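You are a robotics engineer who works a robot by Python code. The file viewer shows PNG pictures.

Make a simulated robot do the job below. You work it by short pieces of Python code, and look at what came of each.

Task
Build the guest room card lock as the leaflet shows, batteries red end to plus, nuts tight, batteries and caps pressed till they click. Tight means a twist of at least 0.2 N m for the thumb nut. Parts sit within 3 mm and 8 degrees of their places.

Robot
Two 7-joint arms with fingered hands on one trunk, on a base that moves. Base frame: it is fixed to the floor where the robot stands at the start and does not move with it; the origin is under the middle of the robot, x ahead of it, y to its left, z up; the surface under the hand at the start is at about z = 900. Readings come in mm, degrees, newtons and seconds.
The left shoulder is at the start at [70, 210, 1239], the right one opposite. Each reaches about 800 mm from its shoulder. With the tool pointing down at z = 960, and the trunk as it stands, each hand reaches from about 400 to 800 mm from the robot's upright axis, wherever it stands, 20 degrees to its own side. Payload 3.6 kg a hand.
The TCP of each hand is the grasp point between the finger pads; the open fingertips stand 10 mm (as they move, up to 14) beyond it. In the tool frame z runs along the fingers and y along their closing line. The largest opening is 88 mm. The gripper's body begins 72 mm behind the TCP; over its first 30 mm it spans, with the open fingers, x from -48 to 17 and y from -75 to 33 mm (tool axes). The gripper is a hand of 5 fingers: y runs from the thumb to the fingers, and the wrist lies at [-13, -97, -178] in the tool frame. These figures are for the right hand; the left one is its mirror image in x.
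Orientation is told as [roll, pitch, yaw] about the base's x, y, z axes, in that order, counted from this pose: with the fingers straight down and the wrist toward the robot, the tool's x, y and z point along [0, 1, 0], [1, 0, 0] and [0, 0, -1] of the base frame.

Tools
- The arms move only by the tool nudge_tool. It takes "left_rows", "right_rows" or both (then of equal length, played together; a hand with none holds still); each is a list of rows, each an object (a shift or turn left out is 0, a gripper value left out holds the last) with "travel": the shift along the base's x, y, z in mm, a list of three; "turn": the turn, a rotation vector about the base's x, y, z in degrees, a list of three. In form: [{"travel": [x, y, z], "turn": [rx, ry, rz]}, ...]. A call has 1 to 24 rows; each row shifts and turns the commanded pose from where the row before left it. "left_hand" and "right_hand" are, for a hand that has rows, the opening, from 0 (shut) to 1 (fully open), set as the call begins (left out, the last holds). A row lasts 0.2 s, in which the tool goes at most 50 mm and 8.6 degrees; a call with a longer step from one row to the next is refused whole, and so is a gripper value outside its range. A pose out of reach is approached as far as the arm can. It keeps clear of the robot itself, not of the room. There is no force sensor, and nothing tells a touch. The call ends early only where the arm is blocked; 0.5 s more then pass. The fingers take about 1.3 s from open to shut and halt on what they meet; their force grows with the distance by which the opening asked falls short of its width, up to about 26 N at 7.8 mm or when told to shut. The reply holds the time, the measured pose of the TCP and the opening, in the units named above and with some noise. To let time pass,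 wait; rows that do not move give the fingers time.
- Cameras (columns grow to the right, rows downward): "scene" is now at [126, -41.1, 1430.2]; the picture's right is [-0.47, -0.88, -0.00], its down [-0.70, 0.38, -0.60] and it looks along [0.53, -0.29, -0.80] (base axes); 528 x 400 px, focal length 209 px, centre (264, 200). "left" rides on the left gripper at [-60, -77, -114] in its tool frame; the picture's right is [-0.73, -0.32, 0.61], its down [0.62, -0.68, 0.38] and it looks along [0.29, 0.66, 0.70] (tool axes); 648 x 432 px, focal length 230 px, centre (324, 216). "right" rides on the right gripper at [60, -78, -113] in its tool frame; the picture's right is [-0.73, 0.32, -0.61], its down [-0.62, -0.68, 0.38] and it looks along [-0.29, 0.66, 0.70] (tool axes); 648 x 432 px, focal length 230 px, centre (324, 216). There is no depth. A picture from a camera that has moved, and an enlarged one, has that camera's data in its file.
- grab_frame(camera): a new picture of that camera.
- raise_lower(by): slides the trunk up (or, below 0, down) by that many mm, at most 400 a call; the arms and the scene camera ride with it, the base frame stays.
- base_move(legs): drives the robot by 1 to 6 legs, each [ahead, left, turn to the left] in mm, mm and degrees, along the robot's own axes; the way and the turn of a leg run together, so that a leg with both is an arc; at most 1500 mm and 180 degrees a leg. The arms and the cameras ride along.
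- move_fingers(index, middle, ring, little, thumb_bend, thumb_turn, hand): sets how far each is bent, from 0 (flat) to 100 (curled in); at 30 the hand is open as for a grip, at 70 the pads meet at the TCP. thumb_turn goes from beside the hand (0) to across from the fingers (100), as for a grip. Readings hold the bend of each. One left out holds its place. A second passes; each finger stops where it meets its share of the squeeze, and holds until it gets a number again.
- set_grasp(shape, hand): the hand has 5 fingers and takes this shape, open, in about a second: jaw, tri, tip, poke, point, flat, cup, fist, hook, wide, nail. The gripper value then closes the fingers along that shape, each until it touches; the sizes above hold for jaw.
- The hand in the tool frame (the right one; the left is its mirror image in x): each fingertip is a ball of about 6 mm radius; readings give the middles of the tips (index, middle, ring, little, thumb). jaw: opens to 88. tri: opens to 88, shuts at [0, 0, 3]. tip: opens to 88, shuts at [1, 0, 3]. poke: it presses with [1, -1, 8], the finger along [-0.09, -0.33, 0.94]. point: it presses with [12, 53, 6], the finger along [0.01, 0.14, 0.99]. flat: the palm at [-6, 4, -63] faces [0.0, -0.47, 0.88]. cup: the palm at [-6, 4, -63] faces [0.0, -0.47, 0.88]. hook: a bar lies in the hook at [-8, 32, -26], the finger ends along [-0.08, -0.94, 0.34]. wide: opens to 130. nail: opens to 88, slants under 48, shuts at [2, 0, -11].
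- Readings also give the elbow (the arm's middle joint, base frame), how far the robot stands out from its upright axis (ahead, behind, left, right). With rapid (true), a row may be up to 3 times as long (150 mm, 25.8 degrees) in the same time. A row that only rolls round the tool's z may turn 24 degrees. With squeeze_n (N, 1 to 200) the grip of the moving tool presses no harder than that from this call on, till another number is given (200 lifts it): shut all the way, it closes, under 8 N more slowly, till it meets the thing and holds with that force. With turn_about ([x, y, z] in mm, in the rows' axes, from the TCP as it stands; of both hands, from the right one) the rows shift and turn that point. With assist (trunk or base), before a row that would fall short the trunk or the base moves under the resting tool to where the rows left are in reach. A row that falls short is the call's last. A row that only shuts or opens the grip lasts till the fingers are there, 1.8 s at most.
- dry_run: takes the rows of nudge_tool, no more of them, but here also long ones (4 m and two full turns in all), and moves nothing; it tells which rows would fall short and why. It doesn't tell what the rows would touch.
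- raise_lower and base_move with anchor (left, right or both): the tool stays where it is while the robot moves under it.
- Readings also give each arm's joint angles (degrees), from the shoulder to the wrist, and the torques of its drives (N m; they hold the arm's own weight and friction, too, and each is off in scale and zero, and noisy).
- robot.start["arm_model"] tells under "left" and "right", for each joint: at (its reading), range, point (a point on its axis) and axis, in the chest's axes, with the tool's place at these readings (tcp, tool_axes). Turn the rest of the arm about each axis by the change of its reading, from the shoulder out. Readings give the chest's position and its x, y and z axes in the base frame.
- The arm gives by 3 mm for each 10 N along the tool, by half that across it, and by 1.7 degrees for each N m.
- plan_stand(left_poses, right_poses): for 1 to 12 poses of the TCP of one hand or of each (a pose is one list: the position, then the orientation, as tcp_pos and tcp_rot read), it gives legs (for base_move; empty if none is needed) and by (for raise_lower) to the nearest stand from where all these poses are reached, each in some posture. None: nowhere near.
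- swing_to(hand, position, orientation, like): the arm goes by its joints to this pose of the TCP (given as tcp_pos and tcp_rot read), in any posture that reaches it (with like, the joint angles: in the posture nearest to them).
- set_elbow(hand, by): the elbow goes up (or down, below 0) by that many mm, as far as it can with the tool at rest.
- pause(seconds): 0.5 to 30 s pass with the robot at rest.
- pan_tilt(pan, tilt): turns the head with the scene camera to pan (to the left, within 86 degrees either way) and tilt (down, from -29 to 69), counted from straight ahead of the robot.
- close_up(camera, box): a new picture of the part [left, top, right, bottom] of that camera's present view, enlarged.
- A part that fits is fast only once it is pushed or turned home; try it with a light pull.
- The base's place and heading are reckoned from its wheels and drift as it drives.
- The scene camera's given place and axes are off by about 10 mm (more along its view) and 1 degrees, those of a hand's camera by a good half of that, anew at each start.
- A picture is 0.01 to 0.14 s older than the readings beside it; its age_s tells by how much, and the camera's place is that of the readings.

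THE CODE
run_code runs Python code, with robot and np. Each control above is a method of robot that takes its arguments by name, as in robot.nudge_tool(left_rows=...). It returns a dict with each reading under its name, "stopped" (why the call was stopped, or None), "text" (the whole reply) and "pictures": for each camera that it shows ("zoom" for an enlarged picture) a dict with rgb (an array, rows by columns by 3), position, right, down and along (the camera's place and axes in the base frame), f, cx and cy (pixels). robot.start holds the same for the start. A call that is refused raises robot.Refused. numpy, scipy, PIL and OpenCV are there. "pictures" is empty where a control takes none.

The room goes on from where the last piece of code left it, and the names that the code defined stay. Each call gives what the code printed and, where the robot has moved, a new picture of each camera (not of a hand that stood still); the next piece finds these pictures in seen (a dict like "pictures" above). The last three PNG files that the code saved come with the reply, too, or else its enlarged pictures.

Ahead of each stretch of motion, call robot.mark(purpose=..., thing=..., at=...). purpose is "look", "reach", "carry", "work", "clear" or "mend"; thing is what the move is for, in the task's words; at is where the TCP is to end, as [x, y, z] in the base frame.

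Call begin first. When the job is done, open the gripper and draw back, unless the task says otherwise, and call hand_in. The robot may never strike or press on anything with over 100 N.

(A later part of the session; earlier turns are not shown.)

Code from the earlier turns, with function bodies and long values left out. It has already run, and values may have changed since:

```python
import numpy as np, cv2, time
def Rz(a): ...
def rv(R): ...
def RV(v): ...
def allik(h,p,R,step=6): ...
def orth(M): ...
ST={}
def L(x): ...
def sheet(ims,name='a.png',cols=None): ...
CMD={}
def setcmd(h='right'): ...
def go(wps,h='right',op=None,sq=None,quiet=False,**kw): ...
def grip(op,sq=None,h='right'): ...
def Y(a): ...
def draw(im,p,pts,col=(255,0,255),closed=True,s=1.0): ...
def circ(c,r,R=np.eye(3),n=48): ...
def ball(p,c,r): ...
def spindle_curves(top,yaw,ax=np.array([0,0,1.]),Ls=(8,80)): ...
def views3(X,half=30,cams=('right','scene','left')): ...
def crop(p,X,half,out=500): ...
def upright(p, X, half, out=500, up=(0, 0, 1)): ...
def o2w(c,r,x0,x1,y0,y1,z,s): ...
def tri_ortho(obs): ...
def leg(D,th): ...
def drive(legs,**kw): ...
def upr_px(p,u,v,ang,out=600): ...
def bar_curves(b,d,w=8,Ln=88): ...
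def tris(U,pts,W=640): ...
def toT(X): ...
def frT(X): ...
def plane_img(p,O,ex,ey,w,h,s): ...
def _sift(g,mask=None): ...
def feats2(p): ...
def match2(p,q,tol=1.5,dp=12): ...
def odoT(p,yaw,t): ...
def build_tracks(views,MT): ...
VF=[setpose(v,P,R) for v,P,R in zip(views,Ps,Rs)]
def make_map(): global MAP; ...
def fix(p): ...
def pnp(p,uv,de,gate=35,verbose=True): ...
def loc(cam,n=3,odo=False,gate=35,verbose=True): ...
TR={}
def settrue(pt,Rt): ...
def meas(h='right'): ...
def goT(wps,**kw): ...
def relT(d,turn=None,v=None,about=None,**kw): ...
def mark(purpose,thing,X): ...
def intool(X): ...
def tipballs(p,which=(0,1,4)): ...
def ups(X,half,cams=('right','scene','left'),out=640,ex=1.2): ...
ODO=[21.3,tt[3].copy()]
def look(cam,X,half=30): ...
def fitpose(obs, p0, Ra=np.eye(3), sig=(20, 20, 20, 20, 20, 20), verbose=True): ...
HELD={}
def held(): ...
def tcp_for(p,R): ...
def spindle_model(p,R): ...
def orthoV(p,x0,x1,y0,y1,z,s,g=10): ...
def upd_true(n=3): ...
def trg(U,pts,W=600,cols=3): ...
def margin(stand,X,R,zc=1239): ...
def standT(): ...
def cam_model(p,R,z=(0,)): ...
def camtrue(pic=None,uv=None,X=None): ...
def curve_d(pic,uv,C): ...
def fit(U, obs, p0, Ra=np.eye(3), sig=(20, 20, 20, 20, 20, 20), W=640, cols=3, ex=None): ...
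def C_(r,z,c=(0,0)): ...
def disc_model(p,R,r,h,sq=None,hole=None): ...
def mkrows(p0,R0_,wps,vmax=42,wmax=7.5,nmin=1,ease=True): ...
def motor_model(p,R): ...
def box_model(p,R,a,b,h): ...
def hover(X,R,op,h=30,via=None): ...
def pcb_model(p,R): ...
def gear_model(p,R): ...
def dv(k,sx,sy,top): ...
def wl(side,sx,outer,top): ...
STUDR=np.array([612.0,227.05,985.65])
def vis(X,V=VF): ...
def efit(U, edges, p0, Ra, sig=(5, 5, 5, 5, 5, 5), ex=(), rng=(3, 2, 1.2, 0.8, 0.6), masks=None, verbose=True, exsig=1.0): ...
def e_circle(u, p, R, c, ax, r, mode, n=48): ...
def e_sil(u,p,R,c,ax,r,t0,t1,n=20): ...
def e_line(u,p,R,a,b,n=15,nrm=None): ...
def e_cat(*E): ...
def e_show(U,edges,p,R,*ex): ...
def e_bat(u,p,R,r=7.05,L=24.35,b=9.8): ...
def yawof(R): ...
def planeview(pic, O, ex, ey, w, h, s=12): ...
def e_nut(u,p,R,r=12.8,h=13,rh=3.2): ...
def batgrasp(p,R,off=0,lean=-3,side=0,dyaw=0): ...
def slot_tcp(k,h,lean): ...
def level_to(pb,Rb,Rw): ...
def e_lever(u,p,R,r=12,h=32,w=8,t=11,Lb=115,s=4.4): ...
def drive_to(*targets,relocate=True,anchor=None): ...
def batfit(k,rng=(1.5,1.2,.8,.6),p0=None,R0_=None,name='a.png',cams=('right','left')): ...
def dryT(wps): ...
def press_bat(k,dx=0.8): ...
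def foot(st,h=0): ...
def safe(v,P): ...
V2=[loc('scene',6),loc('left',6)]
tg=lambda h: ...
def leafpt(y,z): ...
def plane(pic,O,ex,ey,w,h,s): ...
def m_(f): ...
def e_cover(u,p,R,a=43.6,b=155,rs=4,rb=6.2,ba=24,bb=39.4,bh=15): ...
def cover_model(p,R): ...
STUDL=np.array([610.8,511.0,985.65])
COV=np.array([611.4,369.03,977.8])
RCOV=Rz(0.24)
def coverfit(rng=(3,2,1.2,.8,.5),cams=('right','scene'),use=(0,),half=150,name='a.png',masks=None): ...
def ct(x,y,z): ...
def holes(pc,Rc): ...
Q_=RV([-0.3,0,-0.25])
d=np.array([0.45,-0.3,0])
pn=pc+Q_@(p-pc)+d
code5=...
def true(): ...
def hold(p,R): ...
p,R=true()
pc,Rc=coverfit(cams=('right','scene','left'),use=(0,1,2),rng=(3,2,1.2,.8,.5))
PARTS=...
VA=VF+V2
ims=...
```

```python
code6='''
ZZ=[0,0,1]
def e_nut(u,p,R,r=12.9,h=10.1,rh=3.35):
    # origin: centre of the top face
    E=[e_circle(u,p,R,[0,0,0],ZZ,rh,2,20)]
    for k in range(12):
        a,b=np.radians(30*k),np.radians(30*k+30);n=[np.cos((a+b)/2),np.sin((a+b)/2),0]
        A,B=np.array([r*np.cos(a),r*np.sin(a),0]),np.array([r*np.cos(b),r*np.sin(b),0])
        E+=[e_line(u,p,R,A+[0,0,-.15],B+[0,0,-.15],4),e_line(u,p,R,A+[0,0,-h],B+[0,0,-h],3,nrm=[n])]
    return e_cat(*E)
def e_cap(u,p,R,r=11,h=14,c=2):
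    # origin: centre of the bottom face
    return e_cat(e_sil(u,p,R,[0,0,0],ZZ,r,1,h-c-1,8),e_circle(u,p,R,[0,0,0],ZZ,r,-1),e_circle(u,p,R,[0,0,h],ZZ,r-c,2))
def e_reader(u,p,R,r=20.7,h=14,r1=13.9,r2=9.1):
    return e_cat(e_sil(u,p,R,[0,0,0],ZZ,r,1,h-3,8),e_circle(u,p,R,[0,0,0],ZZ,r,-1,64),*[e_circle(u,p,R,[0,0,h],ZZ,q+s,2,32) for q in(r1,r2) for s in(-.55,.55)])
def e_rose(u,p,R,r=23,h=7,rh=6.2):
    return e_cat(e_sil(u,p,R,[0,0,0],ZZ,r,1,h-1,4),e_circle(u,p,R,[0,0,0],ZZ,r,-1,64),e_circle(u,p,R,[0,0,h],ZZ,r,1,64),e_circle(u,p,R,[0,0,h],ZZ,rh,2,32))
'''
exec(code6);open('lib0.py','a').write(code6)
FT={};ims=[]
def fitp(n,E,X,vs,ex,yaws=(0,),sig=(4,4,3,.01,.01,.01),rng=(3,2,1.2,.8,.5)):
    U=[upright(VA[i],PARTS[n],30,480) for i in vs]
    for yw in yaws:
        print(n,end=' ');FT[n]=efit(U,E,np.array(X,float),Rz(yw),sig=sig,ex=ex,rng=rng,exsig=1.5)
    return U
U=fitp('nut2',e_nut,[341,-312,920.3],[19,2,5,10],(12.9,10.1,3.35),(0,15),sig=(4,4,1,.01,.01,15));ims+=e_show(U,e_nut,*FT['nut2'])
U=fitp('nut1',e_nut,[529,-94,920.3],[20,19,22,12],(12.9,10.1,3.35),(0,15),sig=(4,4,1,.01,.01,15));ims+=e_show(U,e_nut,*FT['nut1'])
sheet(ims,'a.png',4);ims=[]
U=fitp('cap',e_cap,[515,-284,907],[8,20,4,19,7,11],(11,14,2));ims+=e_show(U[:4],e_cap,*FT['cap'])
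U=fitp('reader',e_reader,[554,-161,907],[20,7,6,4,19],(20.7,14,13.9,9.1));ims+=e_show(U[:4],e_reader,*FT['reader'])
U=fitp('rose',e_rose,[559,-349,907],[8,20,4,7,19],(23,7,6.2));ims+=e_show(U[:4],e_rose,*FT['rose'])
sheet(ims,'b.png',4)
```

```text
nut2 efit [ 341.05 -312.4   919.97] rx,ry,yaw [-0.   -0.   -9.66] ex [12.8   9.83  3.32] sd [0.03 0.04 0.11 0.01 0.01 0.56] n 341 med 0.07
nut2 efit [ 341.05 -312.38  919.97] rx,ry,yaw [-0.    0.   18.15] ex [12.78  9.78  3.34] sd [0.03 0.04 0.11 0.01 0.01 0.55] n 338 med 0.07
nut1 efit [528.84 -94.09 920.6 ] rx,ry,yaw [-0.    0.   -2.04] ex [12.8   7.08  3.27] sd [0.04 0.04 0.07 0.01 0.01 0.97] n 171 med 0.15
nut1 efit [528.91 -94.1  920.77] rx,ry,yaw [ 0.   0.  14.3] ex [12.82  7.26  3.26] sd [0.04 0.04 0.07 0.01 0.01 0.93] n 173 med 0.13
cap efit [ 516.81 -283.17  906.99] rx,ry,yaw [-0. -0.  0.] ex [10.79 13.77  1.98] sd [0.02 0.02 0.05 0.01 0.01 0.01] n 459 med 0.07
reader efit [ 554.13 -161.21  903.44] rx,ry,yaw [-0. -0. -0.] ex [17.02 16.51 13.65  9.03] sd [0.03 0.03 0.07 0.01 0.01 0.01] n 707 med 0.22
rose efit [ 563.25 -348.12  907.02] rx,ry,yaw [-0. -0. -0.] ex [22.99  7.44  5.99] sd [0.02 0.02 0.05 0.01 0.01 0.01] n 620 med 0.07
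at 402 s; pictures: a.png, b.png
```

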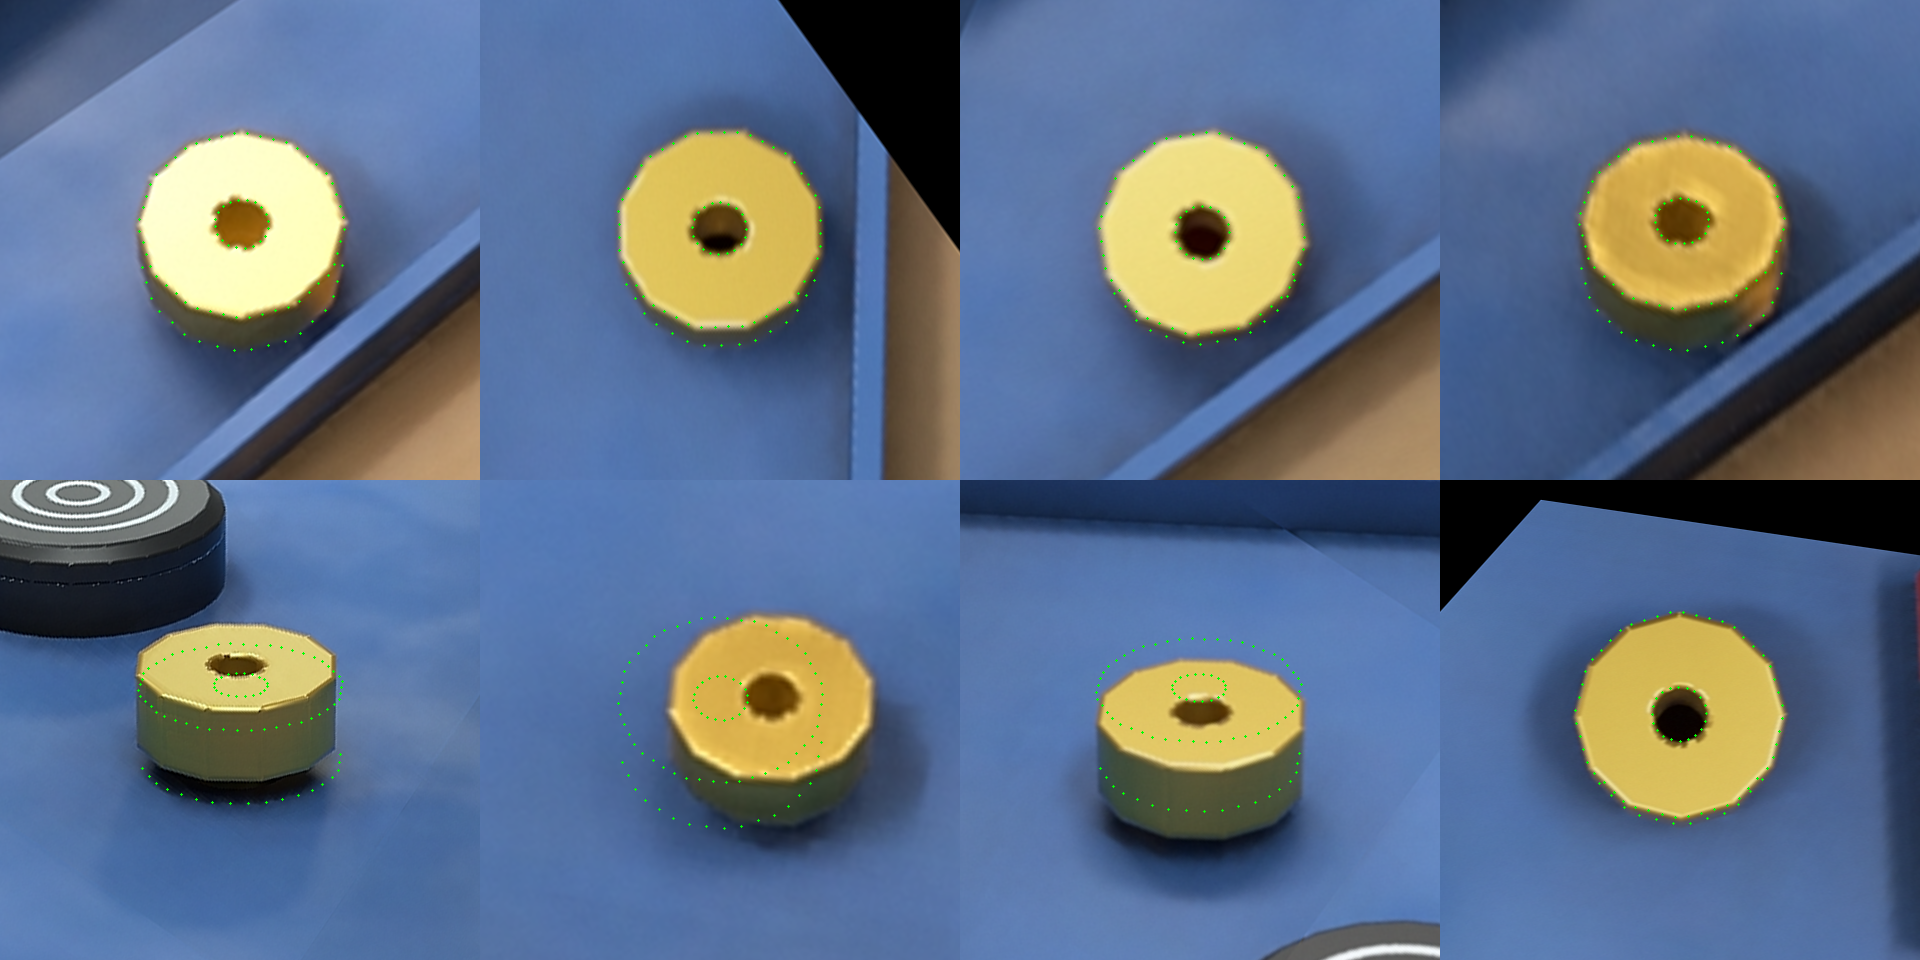

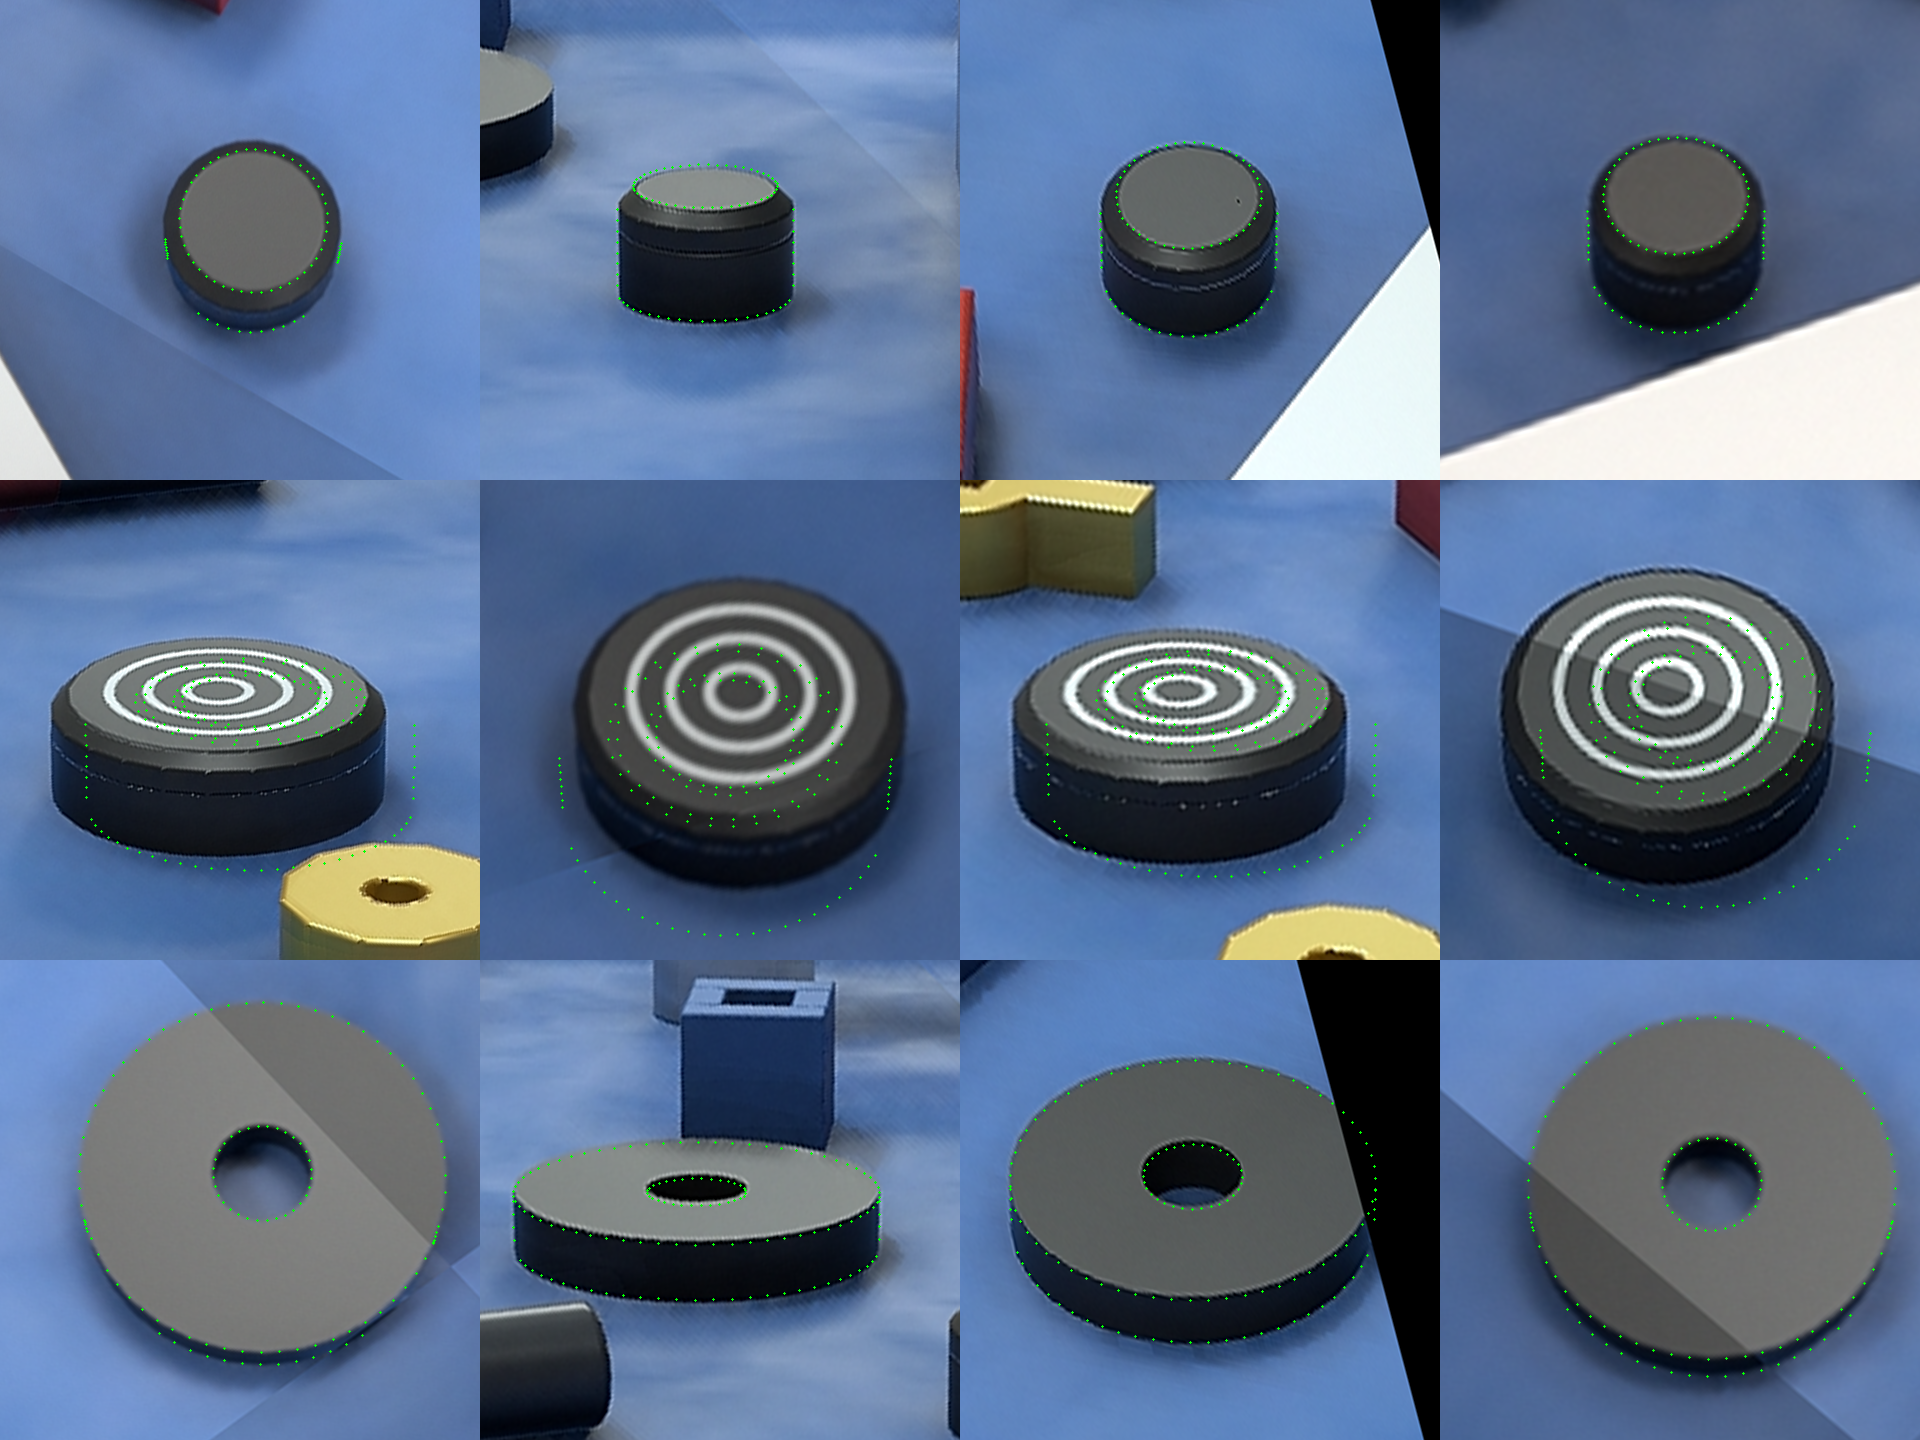

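```python
ims=[]
U=fitp('nut1',e_nut,[528.5,-100.3,920.1],[20,19,22],(12.8,9.9,3.33),(0,15),sig=(4,4,1,.01,.01,15));ims+=e_show(U,e_nut,*FT['nut1'])
U=fitp('reader',e_reader,[558.3,-157.3,907],[20,7,6,4,19],(20.7,14,13.7,9.1));ims+=e_show(U,e_reader,*FT['reader'])
sheet(ims,'a.png',4)
N2=FT['nut2'][0]
for yw in (-56,-71,-86): print(yw,margin(standT(),N2+[0,0,-1.3],Y(yw)))
print([(yw,margin(standT(),STUDR+[0,0,6],Y(yw))[0]) for yw in range(-90,121,10)])
print([(yw,margin((6,600,0),STUDL+[0,0,6],Y(yw))[0]) for yw in range(-90,121,10)])
```

```text
nut1 efit [ 529.99 -100.14  920.9 ] rx,ry,yaw [  0.     0.   -11.35] ex [12.91 10.31  3.36] sd [0.03 0.03 0.03 0.01 0.01 0.8 ] n 252 med 0.07
nut1 efit [ 529.97 -100.15  920.89] rx,ry,yaw [ 0.    0.   18.39] ex [12.88 10.32  3.35] sd [0.03 0.03 0.03 0.01 0.01 0.79] n 255 med 0.08
reader efit [ 557.8  -157.87  906.83] rx,ry,yaw [-0. -0.  0.] ex [20.76 13.04 13.57  8.75] sd [0.02 0.02 0.05 0.01 0.01 0.01] n 851 med 0.08
-56 (43, [42, 103, -80, 98, 46, -36, 86])
-71 (38, [3, 105, -48, 98, 48, -42, 107])
-86 (29, [-13, 105, -32, 97, 55, -52, 117])
[(-90, -1), (-80, 0), (-70, 3), (-60, 6), (-50, 11), (-40, 11), (-30, 15), (-20, 19), (-10, 21), (0, 27), (10, 30), (20, 35), (30, 37), (40, 40), (50, 41), (60, 38), (70, 35), (80, 28), (90, 21), (100, 12), (110, 3), (120, -1)]
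[(-90, -1), (-80, -1), (-70, 3), (-60, 5), (-50, 10), (-40, 11), (-30, 15), (-20, 19), (-10, 21), (0, 27), (10, 29), (20, 35), (30, 37), (40, 40), (50, 41), (60, 39), (70, 35), (80, 28), (90, 22), (100, 12), (110, 3), (120, -1)]
at 402 s; pictures: a.png
```

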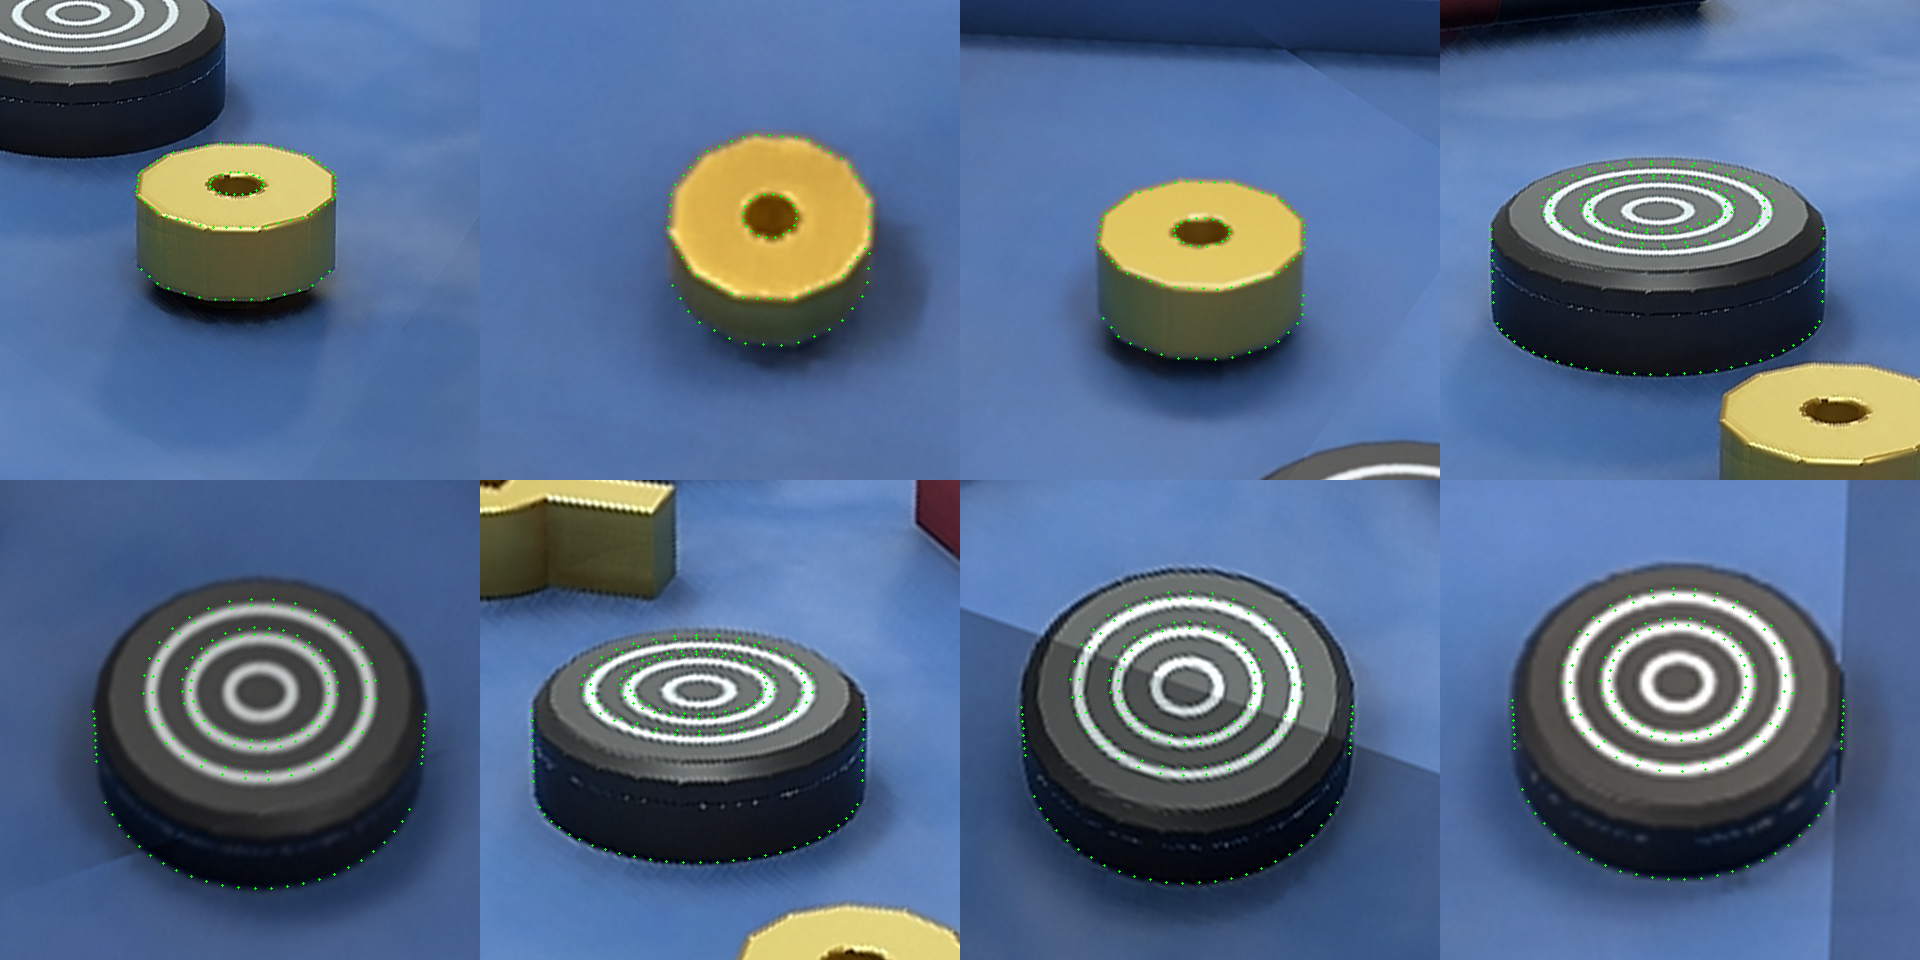

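```python
RG=Y(-86);G=N2+[0,0,-1.3]-RG[:,1]*0.4
VIA=[(np.array([570,140,1040.]),Y(-15),45),(np.array([375,-270,1000.]),Y(-80),45)]
dryT(VIA+[(G+[0,0,45],RG),(G,RG)])
mark('reach','thumb nut',G)
hover(G,RG,0.40,h=24,via=VIA)
camtrue()
U=ups(N2,32,cams=('right','scene'),out=800)
pn,Rn=efit(U[:1],e_nut,N2,FT['nut2'][1],sig=(4,4,.05,.01,.01,3),rng=(4,3,2,1.2,.8))
sheet(e_show(U,e_nut,pn,Rn),'a.png',2);print(ST['right_fingertips'])
```

```text
right hand would fall short: row 2 (row 2: joint 3, 6 at its end (1 is at the shoulder); short by 150.0 mm and 22.0 degrees; another posture of the arm reaches the last pose; with assist the robot looks for a place from which the rows are in reach)
right fingertips at the last pose, as now bent (base frame): [[272.0, -399.0, 915.0], [258.0, -396.0, 914.0], [256.0, -352.0, 963.0], [246.0, -349.0, 970.0], [284.0, -329.0, 914.0]]
t=405.4 aim [ 341.02 -311.99  942.67] meas-aim [ 98.59 175.84  68.03] [-0.1  -0.03 27.72] w 35.2 q [ 127   87 -138  119   48  -81   96]
 camtrue-aim [ 98.66 175.85  68.7 ] [-0.18 -0.06 27.71]
efit [ 338.9  -313.34  919.97] rx,ry,yaw [-0.    0.   18.13] ex [] sd [0.34 0.68 0.05 0.01 0.01 2.72] n 4 med 0.03
[[7.9, 23.2, 3.3], [-6.8, 22.6, 2.8], [-21.0, -5.6, -46.2], [-29.2, -6.9, -51.6], [-0.3, -24.4, 1.4]]
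at 405 s; pictures: scene, right, a.png
```

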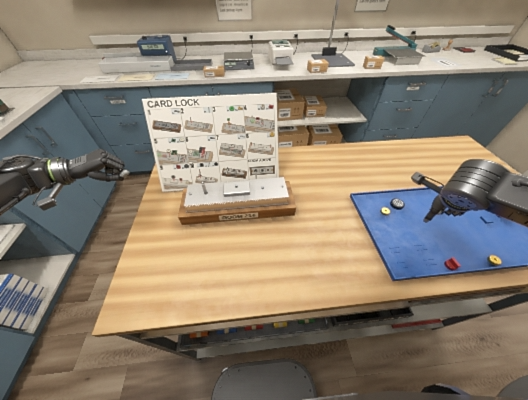

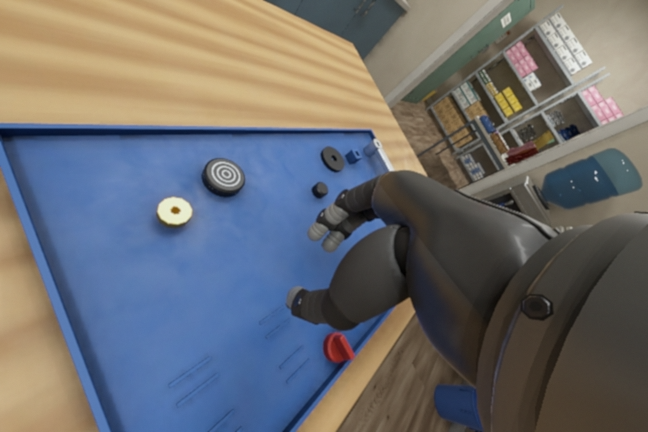

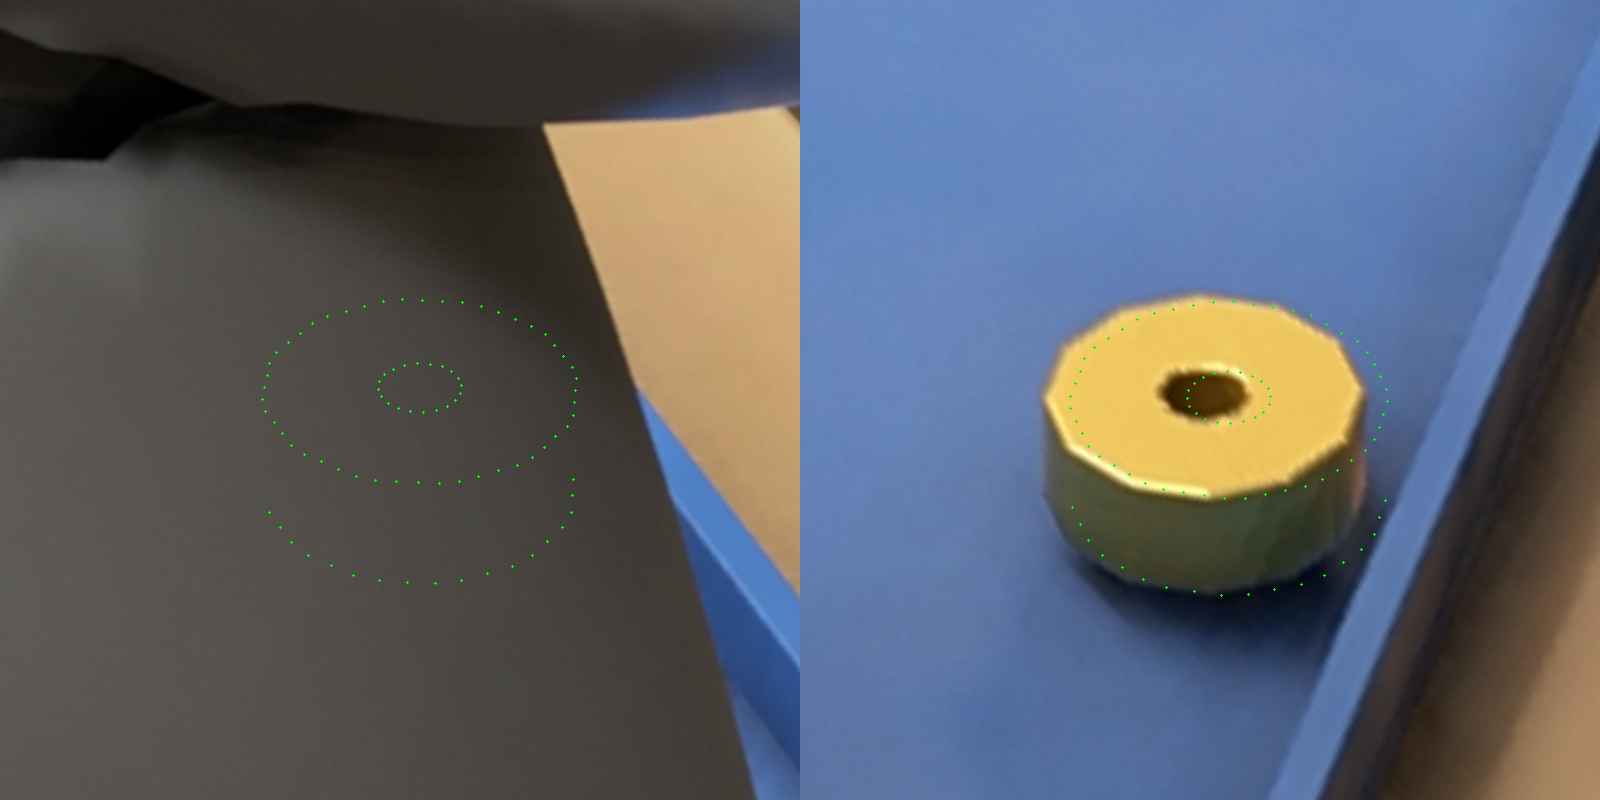

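```python
setcmd('right');settrue(*meas());camtrue()
code7='''
def dryT(wps,quiet=False):
    pt,Rt=true();Q=Rz(ODO[0]);rows=[]
    for w in wps:
        R1=Rt if w[1] is None else w[1]
        rows.append({'travel':L(Q.T@(np.array(w[0],float)-pt)),'turn':L(Q.T@rv(R1@Rt.T))});pt,Rt=np.array(w[0],float),R1
    t=robot.dry_run(right_rows=rows)['text'];ok=t.startswith('every row is in reach')
    if not(quiet and ok): print(t.split('\\n')[0][:300])
    return ok
def goT(wps,check=True,**kw):
    pt,Rt=true();p,R=CMD['right'];Q=Rz(ODO[0]);out=[];Rl=Rt
    big=np.linalg.norm(np.array(wps[-1][0])-pt)>60 or any(w[1] is not None and np.linalg.norm(rv(w[1]@Rt.T))>20 for w in wps)
    if check and big: assert dryT(wps,quiet=True),'dry run fails'
    for w in wps:
        Rl=Rl if w[1] is None else orth(w[1])
        out.append((p+Q.T@(np.array(w[0],float)-pt),orth(Q.T@Rl@Rt.T@Q@R))+tuple(w[2:]))
    r=go(out,quiet=True,**kw)
    pt,Rt=true();pm,Rm=meas();print('t=%.1f'%ST['clock'],'aim',pt,'meas-aim',pm-pt,rv(Rm@Rt.T),'w',ST['right_gripper_width'],'q',np.round(ST['right_joint angles']).astype(int))
    if r.get('stopped') or np.linalg.norm(pm-pt)>16 or np.linalg.norm(rv(Rm@Rt.T))>4:
        print('FELL SHORT',r['text'][:400]);setcmd('right');settrue(*meas());raise RuntimeError('short')
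    return r
'''
exec(code7);open('lib0.py','a').write(code7)
def sols(stand,X,R,zc=1242):
    Q=Rz(-stand[2]);p=Q@(np.array(X,float)-[stand[0],stand[1],0])-[2,0,zc]
    s=allik('right',p,Q@R,12);return s[(s[:,5]<0)&(s[:,2]<20)].round(0).astype(int)
print(sols(standT(),G,RG));print(true())
for VIA in ([(np.array([430,-250,995.]),Y(-55)),(np.array([360,-312,970.]),Y(-70))],[(np.array([400,-300,975.]),Y(-56)),(G+[0,0,48],Y(-75))]):
    dryT(VIA+[(G+[0,0,24],RG),(G,RG)])
dryT([(np.array([400,-290,980.]),Y(-56)),(G+[0,0,48],Y(-66)),(G,Y(-71))])
```

```text
camtrue-aim [0.08 0.02 0.67] [-0.07 -0.04 -0.  ]
[[ 124  102 -144   96   41  -72   98    3]
 [ 108   99 -132   96   44  -68  101   13]
 [  93   97 -120   96   46  -67  103   14]
 [  80   97 -108   96   47  -65  105   16]
 [  66   96  -96   96   47  -64  106   17]
 [  53   96  -84   96   48  -63  107   18]
 [  39   97  -72   96   49  -62  108   19]
 [  25   97  -60   96   50  -60  110   21]
 [  11   99  -48   96   51  -58  112   23]
 [  -6  102  -36   96   53  -55  115   26]
 [ -56  142  -36   96   49  -14  168    4]]
(array([ 439.68, -136.13, 1011.37]), array([[ 0.85,  0.53,  0.  ],
       [ 0.53, -0.85, -0.  ],
       [-0.  ,  0.  , -1.  ]]))
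every row is in reach
every row is in reach
every row is in reach
at 405 s; pictures: scene
```

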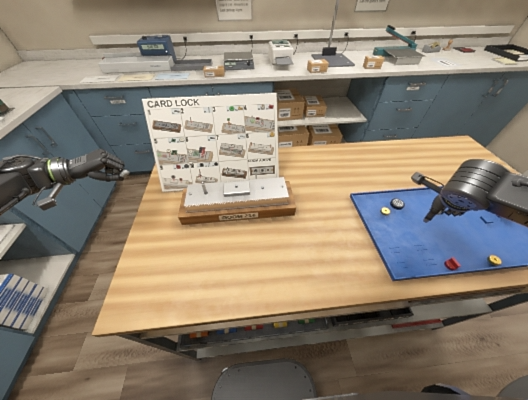

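```python
goT([(np.array([400,-285,985.]),Y(-58),42),(G+[8,0,48],Y(-80),30),(G+[0,0,34],RG,12),(G+[0,0,24],RG,5)],wmax=8)
camtrue()
U=ups(N2,32,cams=('right','scene'),out=800)
pn,Rn=efit(U[:1],e_nut,N2,FT['nut2'][1],sig=(4,4,.05,.01,.01,3),rng=(4,3,2,1.2,.8))
sheet(e_show(U,e_nut,pn,Rn),'a.png',2);print(ST['right_fingertips'])
```

```text
t=408.1 aim [ 341.02 -311.99  942.67] meas-aim [-0.21  0.09 -1.07] [ 0.12 -0.29 -0.38] w 35.2 q [ 101  100 -121   99   46  -72   99]
 camtrue-aim [ 0.4 -0.2 -0.2] [ 0.16 -0.34 -0.43]
efit [ 341.11 -312.71  919.98] rx,ry,yaw [-0.   0.  18.2] ex [] sd [0.05 0.06 0.05 0.01 0.01 1.15] n 82 med 0.11
[[7.9, 23.2, 3.3], [-6.8, 22.6, 2.8], [-21.0, -5.6, -46.2], [-29.2, -6.9, -51.6], [-0.3, -24.4, 1.4]]
at 408 s; pictures: scene, right, a.png
```

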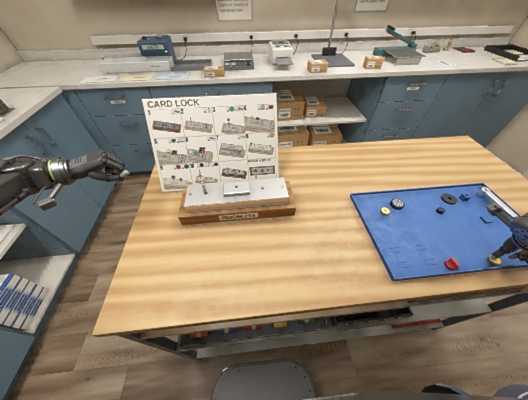

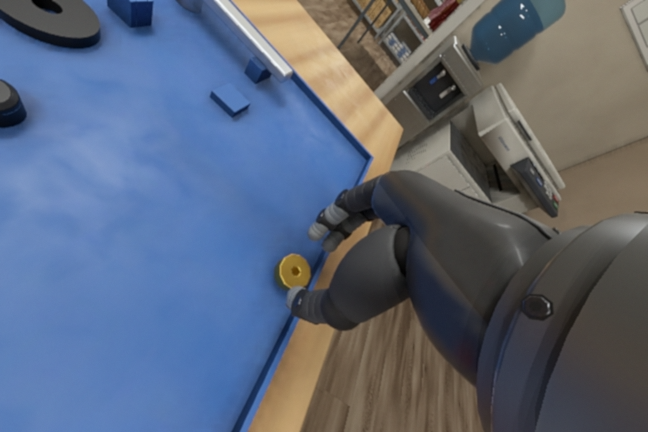

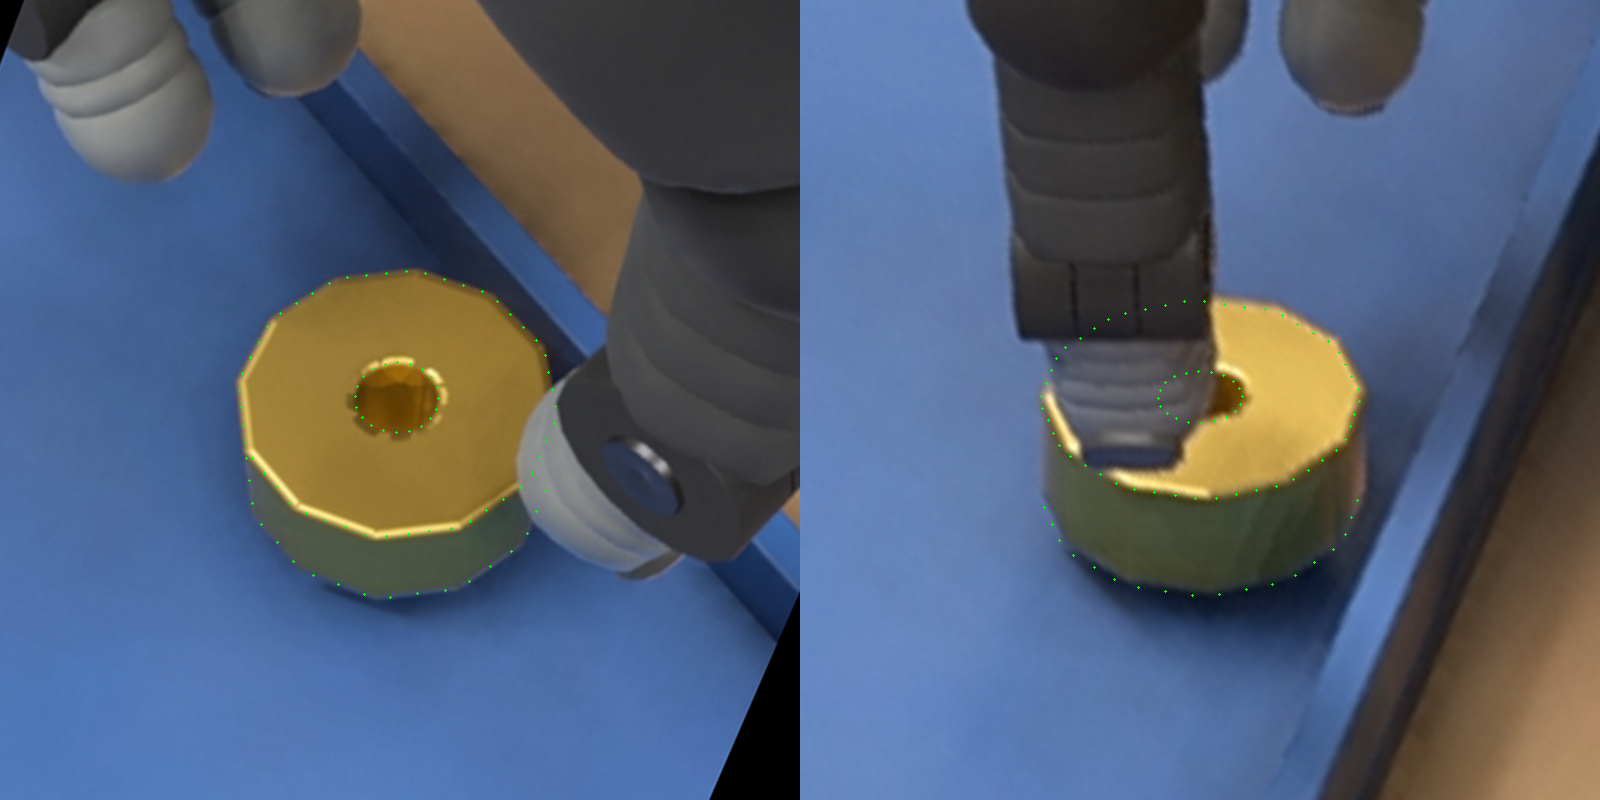

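```python
G=pn+[0,0,-1.5]-RG[:,1]*0.2
goT([(G+[0,0,12],RG,6),(G+[0,0,3],RG,4.5),(G,RG,1.5)])
camtrue();print(intool(pn))
grip(0,9);hold(pn,Rn)
mark('carry','thumb nut',STUDR+[0,0,10])
p,R=true();goT([(p+[0,0,8],R,4),(p+[3,0,30],R,11)])
camtrue();pg,Rg=held()
U=ups(pg,32,cams=('right','scene'),out=800)
pn,Rn=efit(U,e_nut,pg,Rg,sig=(2,2,2,4,4,5),rng=(2,1.2,.8,.5));print(intool(pn),ST['right_fingertips'])
sheet(e_show(U,e_nut,pn,Rn),'a.png',2)
```

```text
t=409.7 aim [ 341.1  -312.51  918.48] meas-aim [-1.89  0.37 -0.38] [0.18 0.31 0.12] w 35.2 q [  98   98 -124   96   45  -67  102]
 camtrue-aim [-0.8   1.36  0.84] [0.2  0.31 0.13]
[ 0.7   1.61 -0.67]
grip w 17.8 tips [[8.2, 14.8, 3.9], [-7.5, 15.2, 3.0], [-21.5, -5.4, -51.1], [-30.2, -7.1, -55.5], [1.1, -17.2, 1.9]] err [-1.37  0.25 -0.01]
t=412.9 aim [ 343.3  -311.15  949.32] meas-aim [-0.23 -2.92 -1.32] [-0.02 -0.09 -0.01] w 17.8 q [ 100  100 -119   98   46  -72   97]
 camtrue-aim [ 1.05 -3.04 -0.55] [-0.12 -0.12  0.15]
efit [ 343.87 -315.6   949.48] rx,ry,yaw [ 0.13  1.8  18.83] ex [] sd [0.04 0.09 0.1  0.37 0.39 1.05] n 136 med 0.08
[-0.58  1.38 -0.71] [[8.2, 14.8, 3.9], [-7.5, 15.2, 3.0], [-21.6, -4.5, -53.4], [-31.3, -5.7, -58.0], [1.1, -17.2, 1.9]]
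at 413 s; pictures: scene, right, a.png
```

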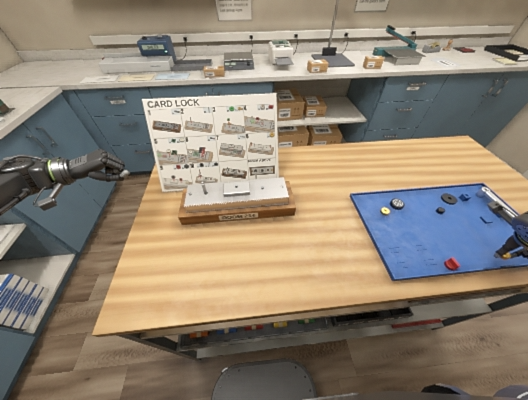

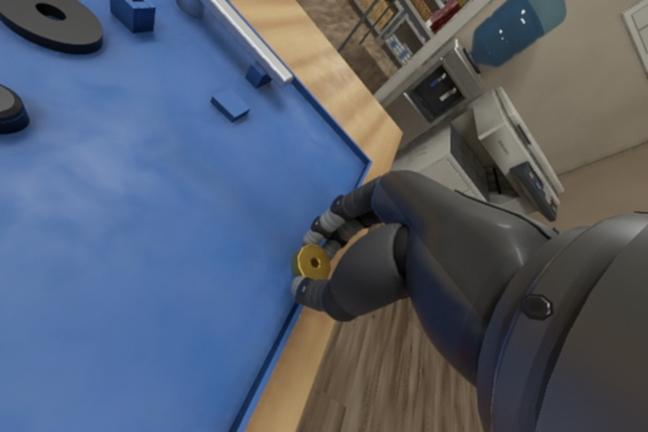

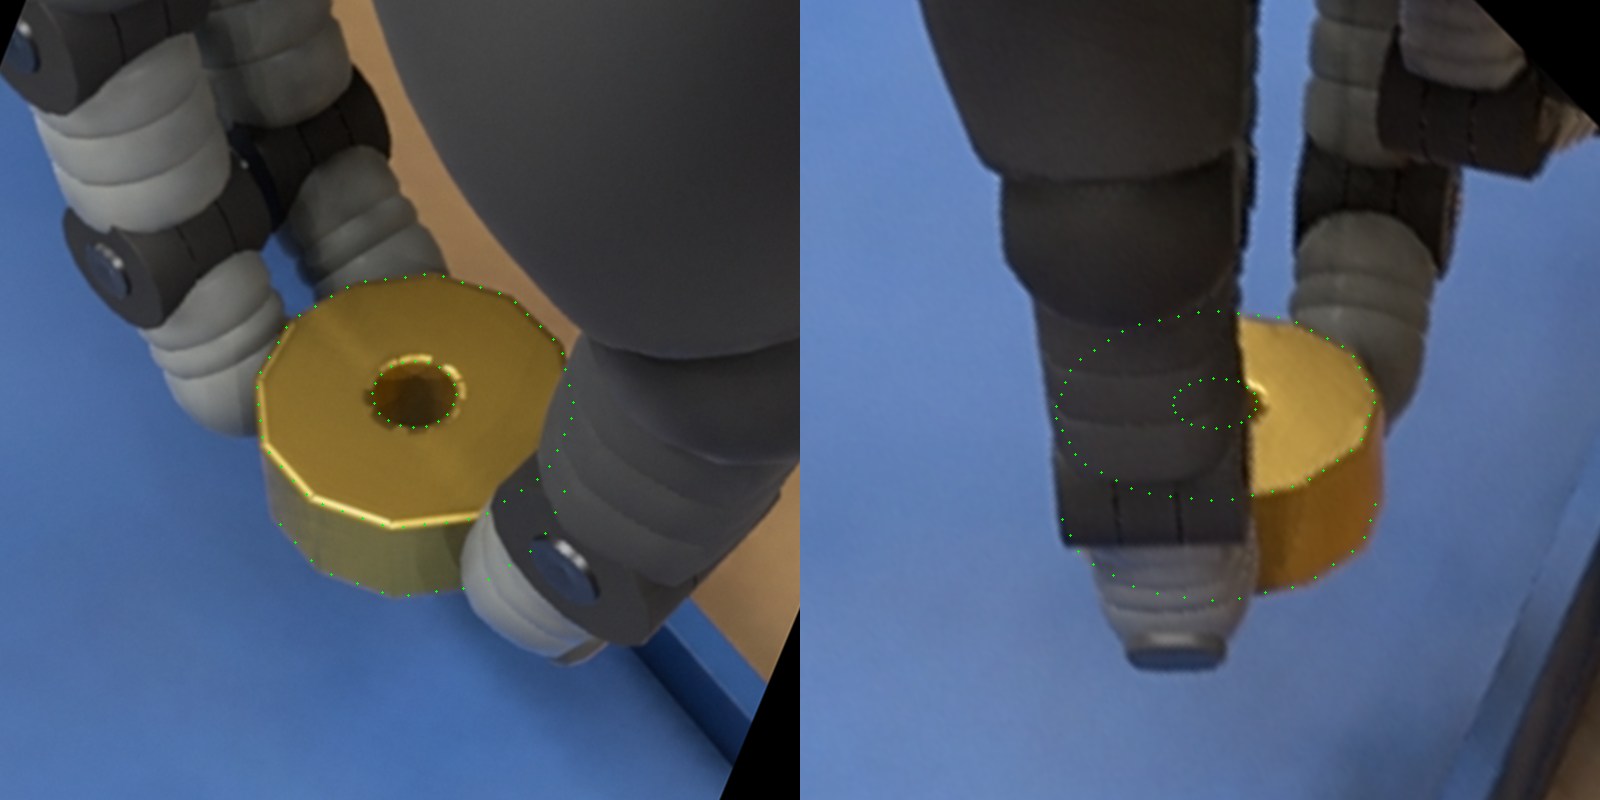

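```python
hold(pn,Rn)
def nut_tcp(S,ztop,yaw):
    Rt=Y(yaw);return np.array([S[0],S[1],ztop])-Rt@HELD['p'],Rt
P_,R_=nut_tcp(STUDR,1005,88)
goT([(np.array([390,-280,990.]),Y(-52),35),(np.array([520,0,1040.]),Y(10),45),(P_+[-4,-25,36],Y(78),40),(P_+[0,0,20],R_,16),(P_+[0,0,8],R_,8),(P_,R_,4)],wmax=8.4)
def nutfit(S,rng=(2,1.2,.8,.5),cams=('right','scene','left'),use=(0,1,2),name='a.png',guess=None,sig=(2,2,2,4,4,8),relocate=True):
    if relocate: upd_true(3);loc('left',2,verbose=False);loc('scene',2,verbose=False)
    pg,Rg=held() if guess is None else guess
    U=ups(pg+[0,0,-6],26,cams=cams,out=640)
    p,R=efit([U[i] for i in use],e_nut,pg,Rg,sig=sig,rng=rng)
    print('bottom-stud',p+R@[0,0,-13.3]-S,'top over cover %.2f'%(p[2]-977.65),'tool',intool(p))
    ims=e_show(U,e_nut,p,R)
    for im,u in zip(ims,U): draw(im,u,circ(S,2,np.eye(3)),(255,0,0))
    sheet(ims,name,len(U));globals()['UN']=U;return p,R
pn,Rn=nutfit(STUDR)
```

```text
t=420.3 aim [ 611.37  225.69 1004.29] meas-aim [-1.28  2.14 -0.39] [-0.09  0.2   0.02] w 16.7 q [ 85  29 -92  62 121 -65 -64]
 loc right n 392 / 568 near 388 d [0.91 0.33 0.66] [-0.05 -0.06 -0.03] sd 0.12
 true-aim [-0.66  2.04  0.06] [0.04 0.08 0.05]
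efit [ 611.5   227.97 1005.88] rx,ry,yaw [   0.11   -0.36 -166.61] ex [] sd [0.04 0.04 0.04 0.26 0.23 0.94] n 237 med 0.11
bottom-stud [-0.58  0.87  6.93] top over cover 28.23 tool [-0.78  0.26 -1.53]
at 420 s; pictures: scene, right, a.png
```

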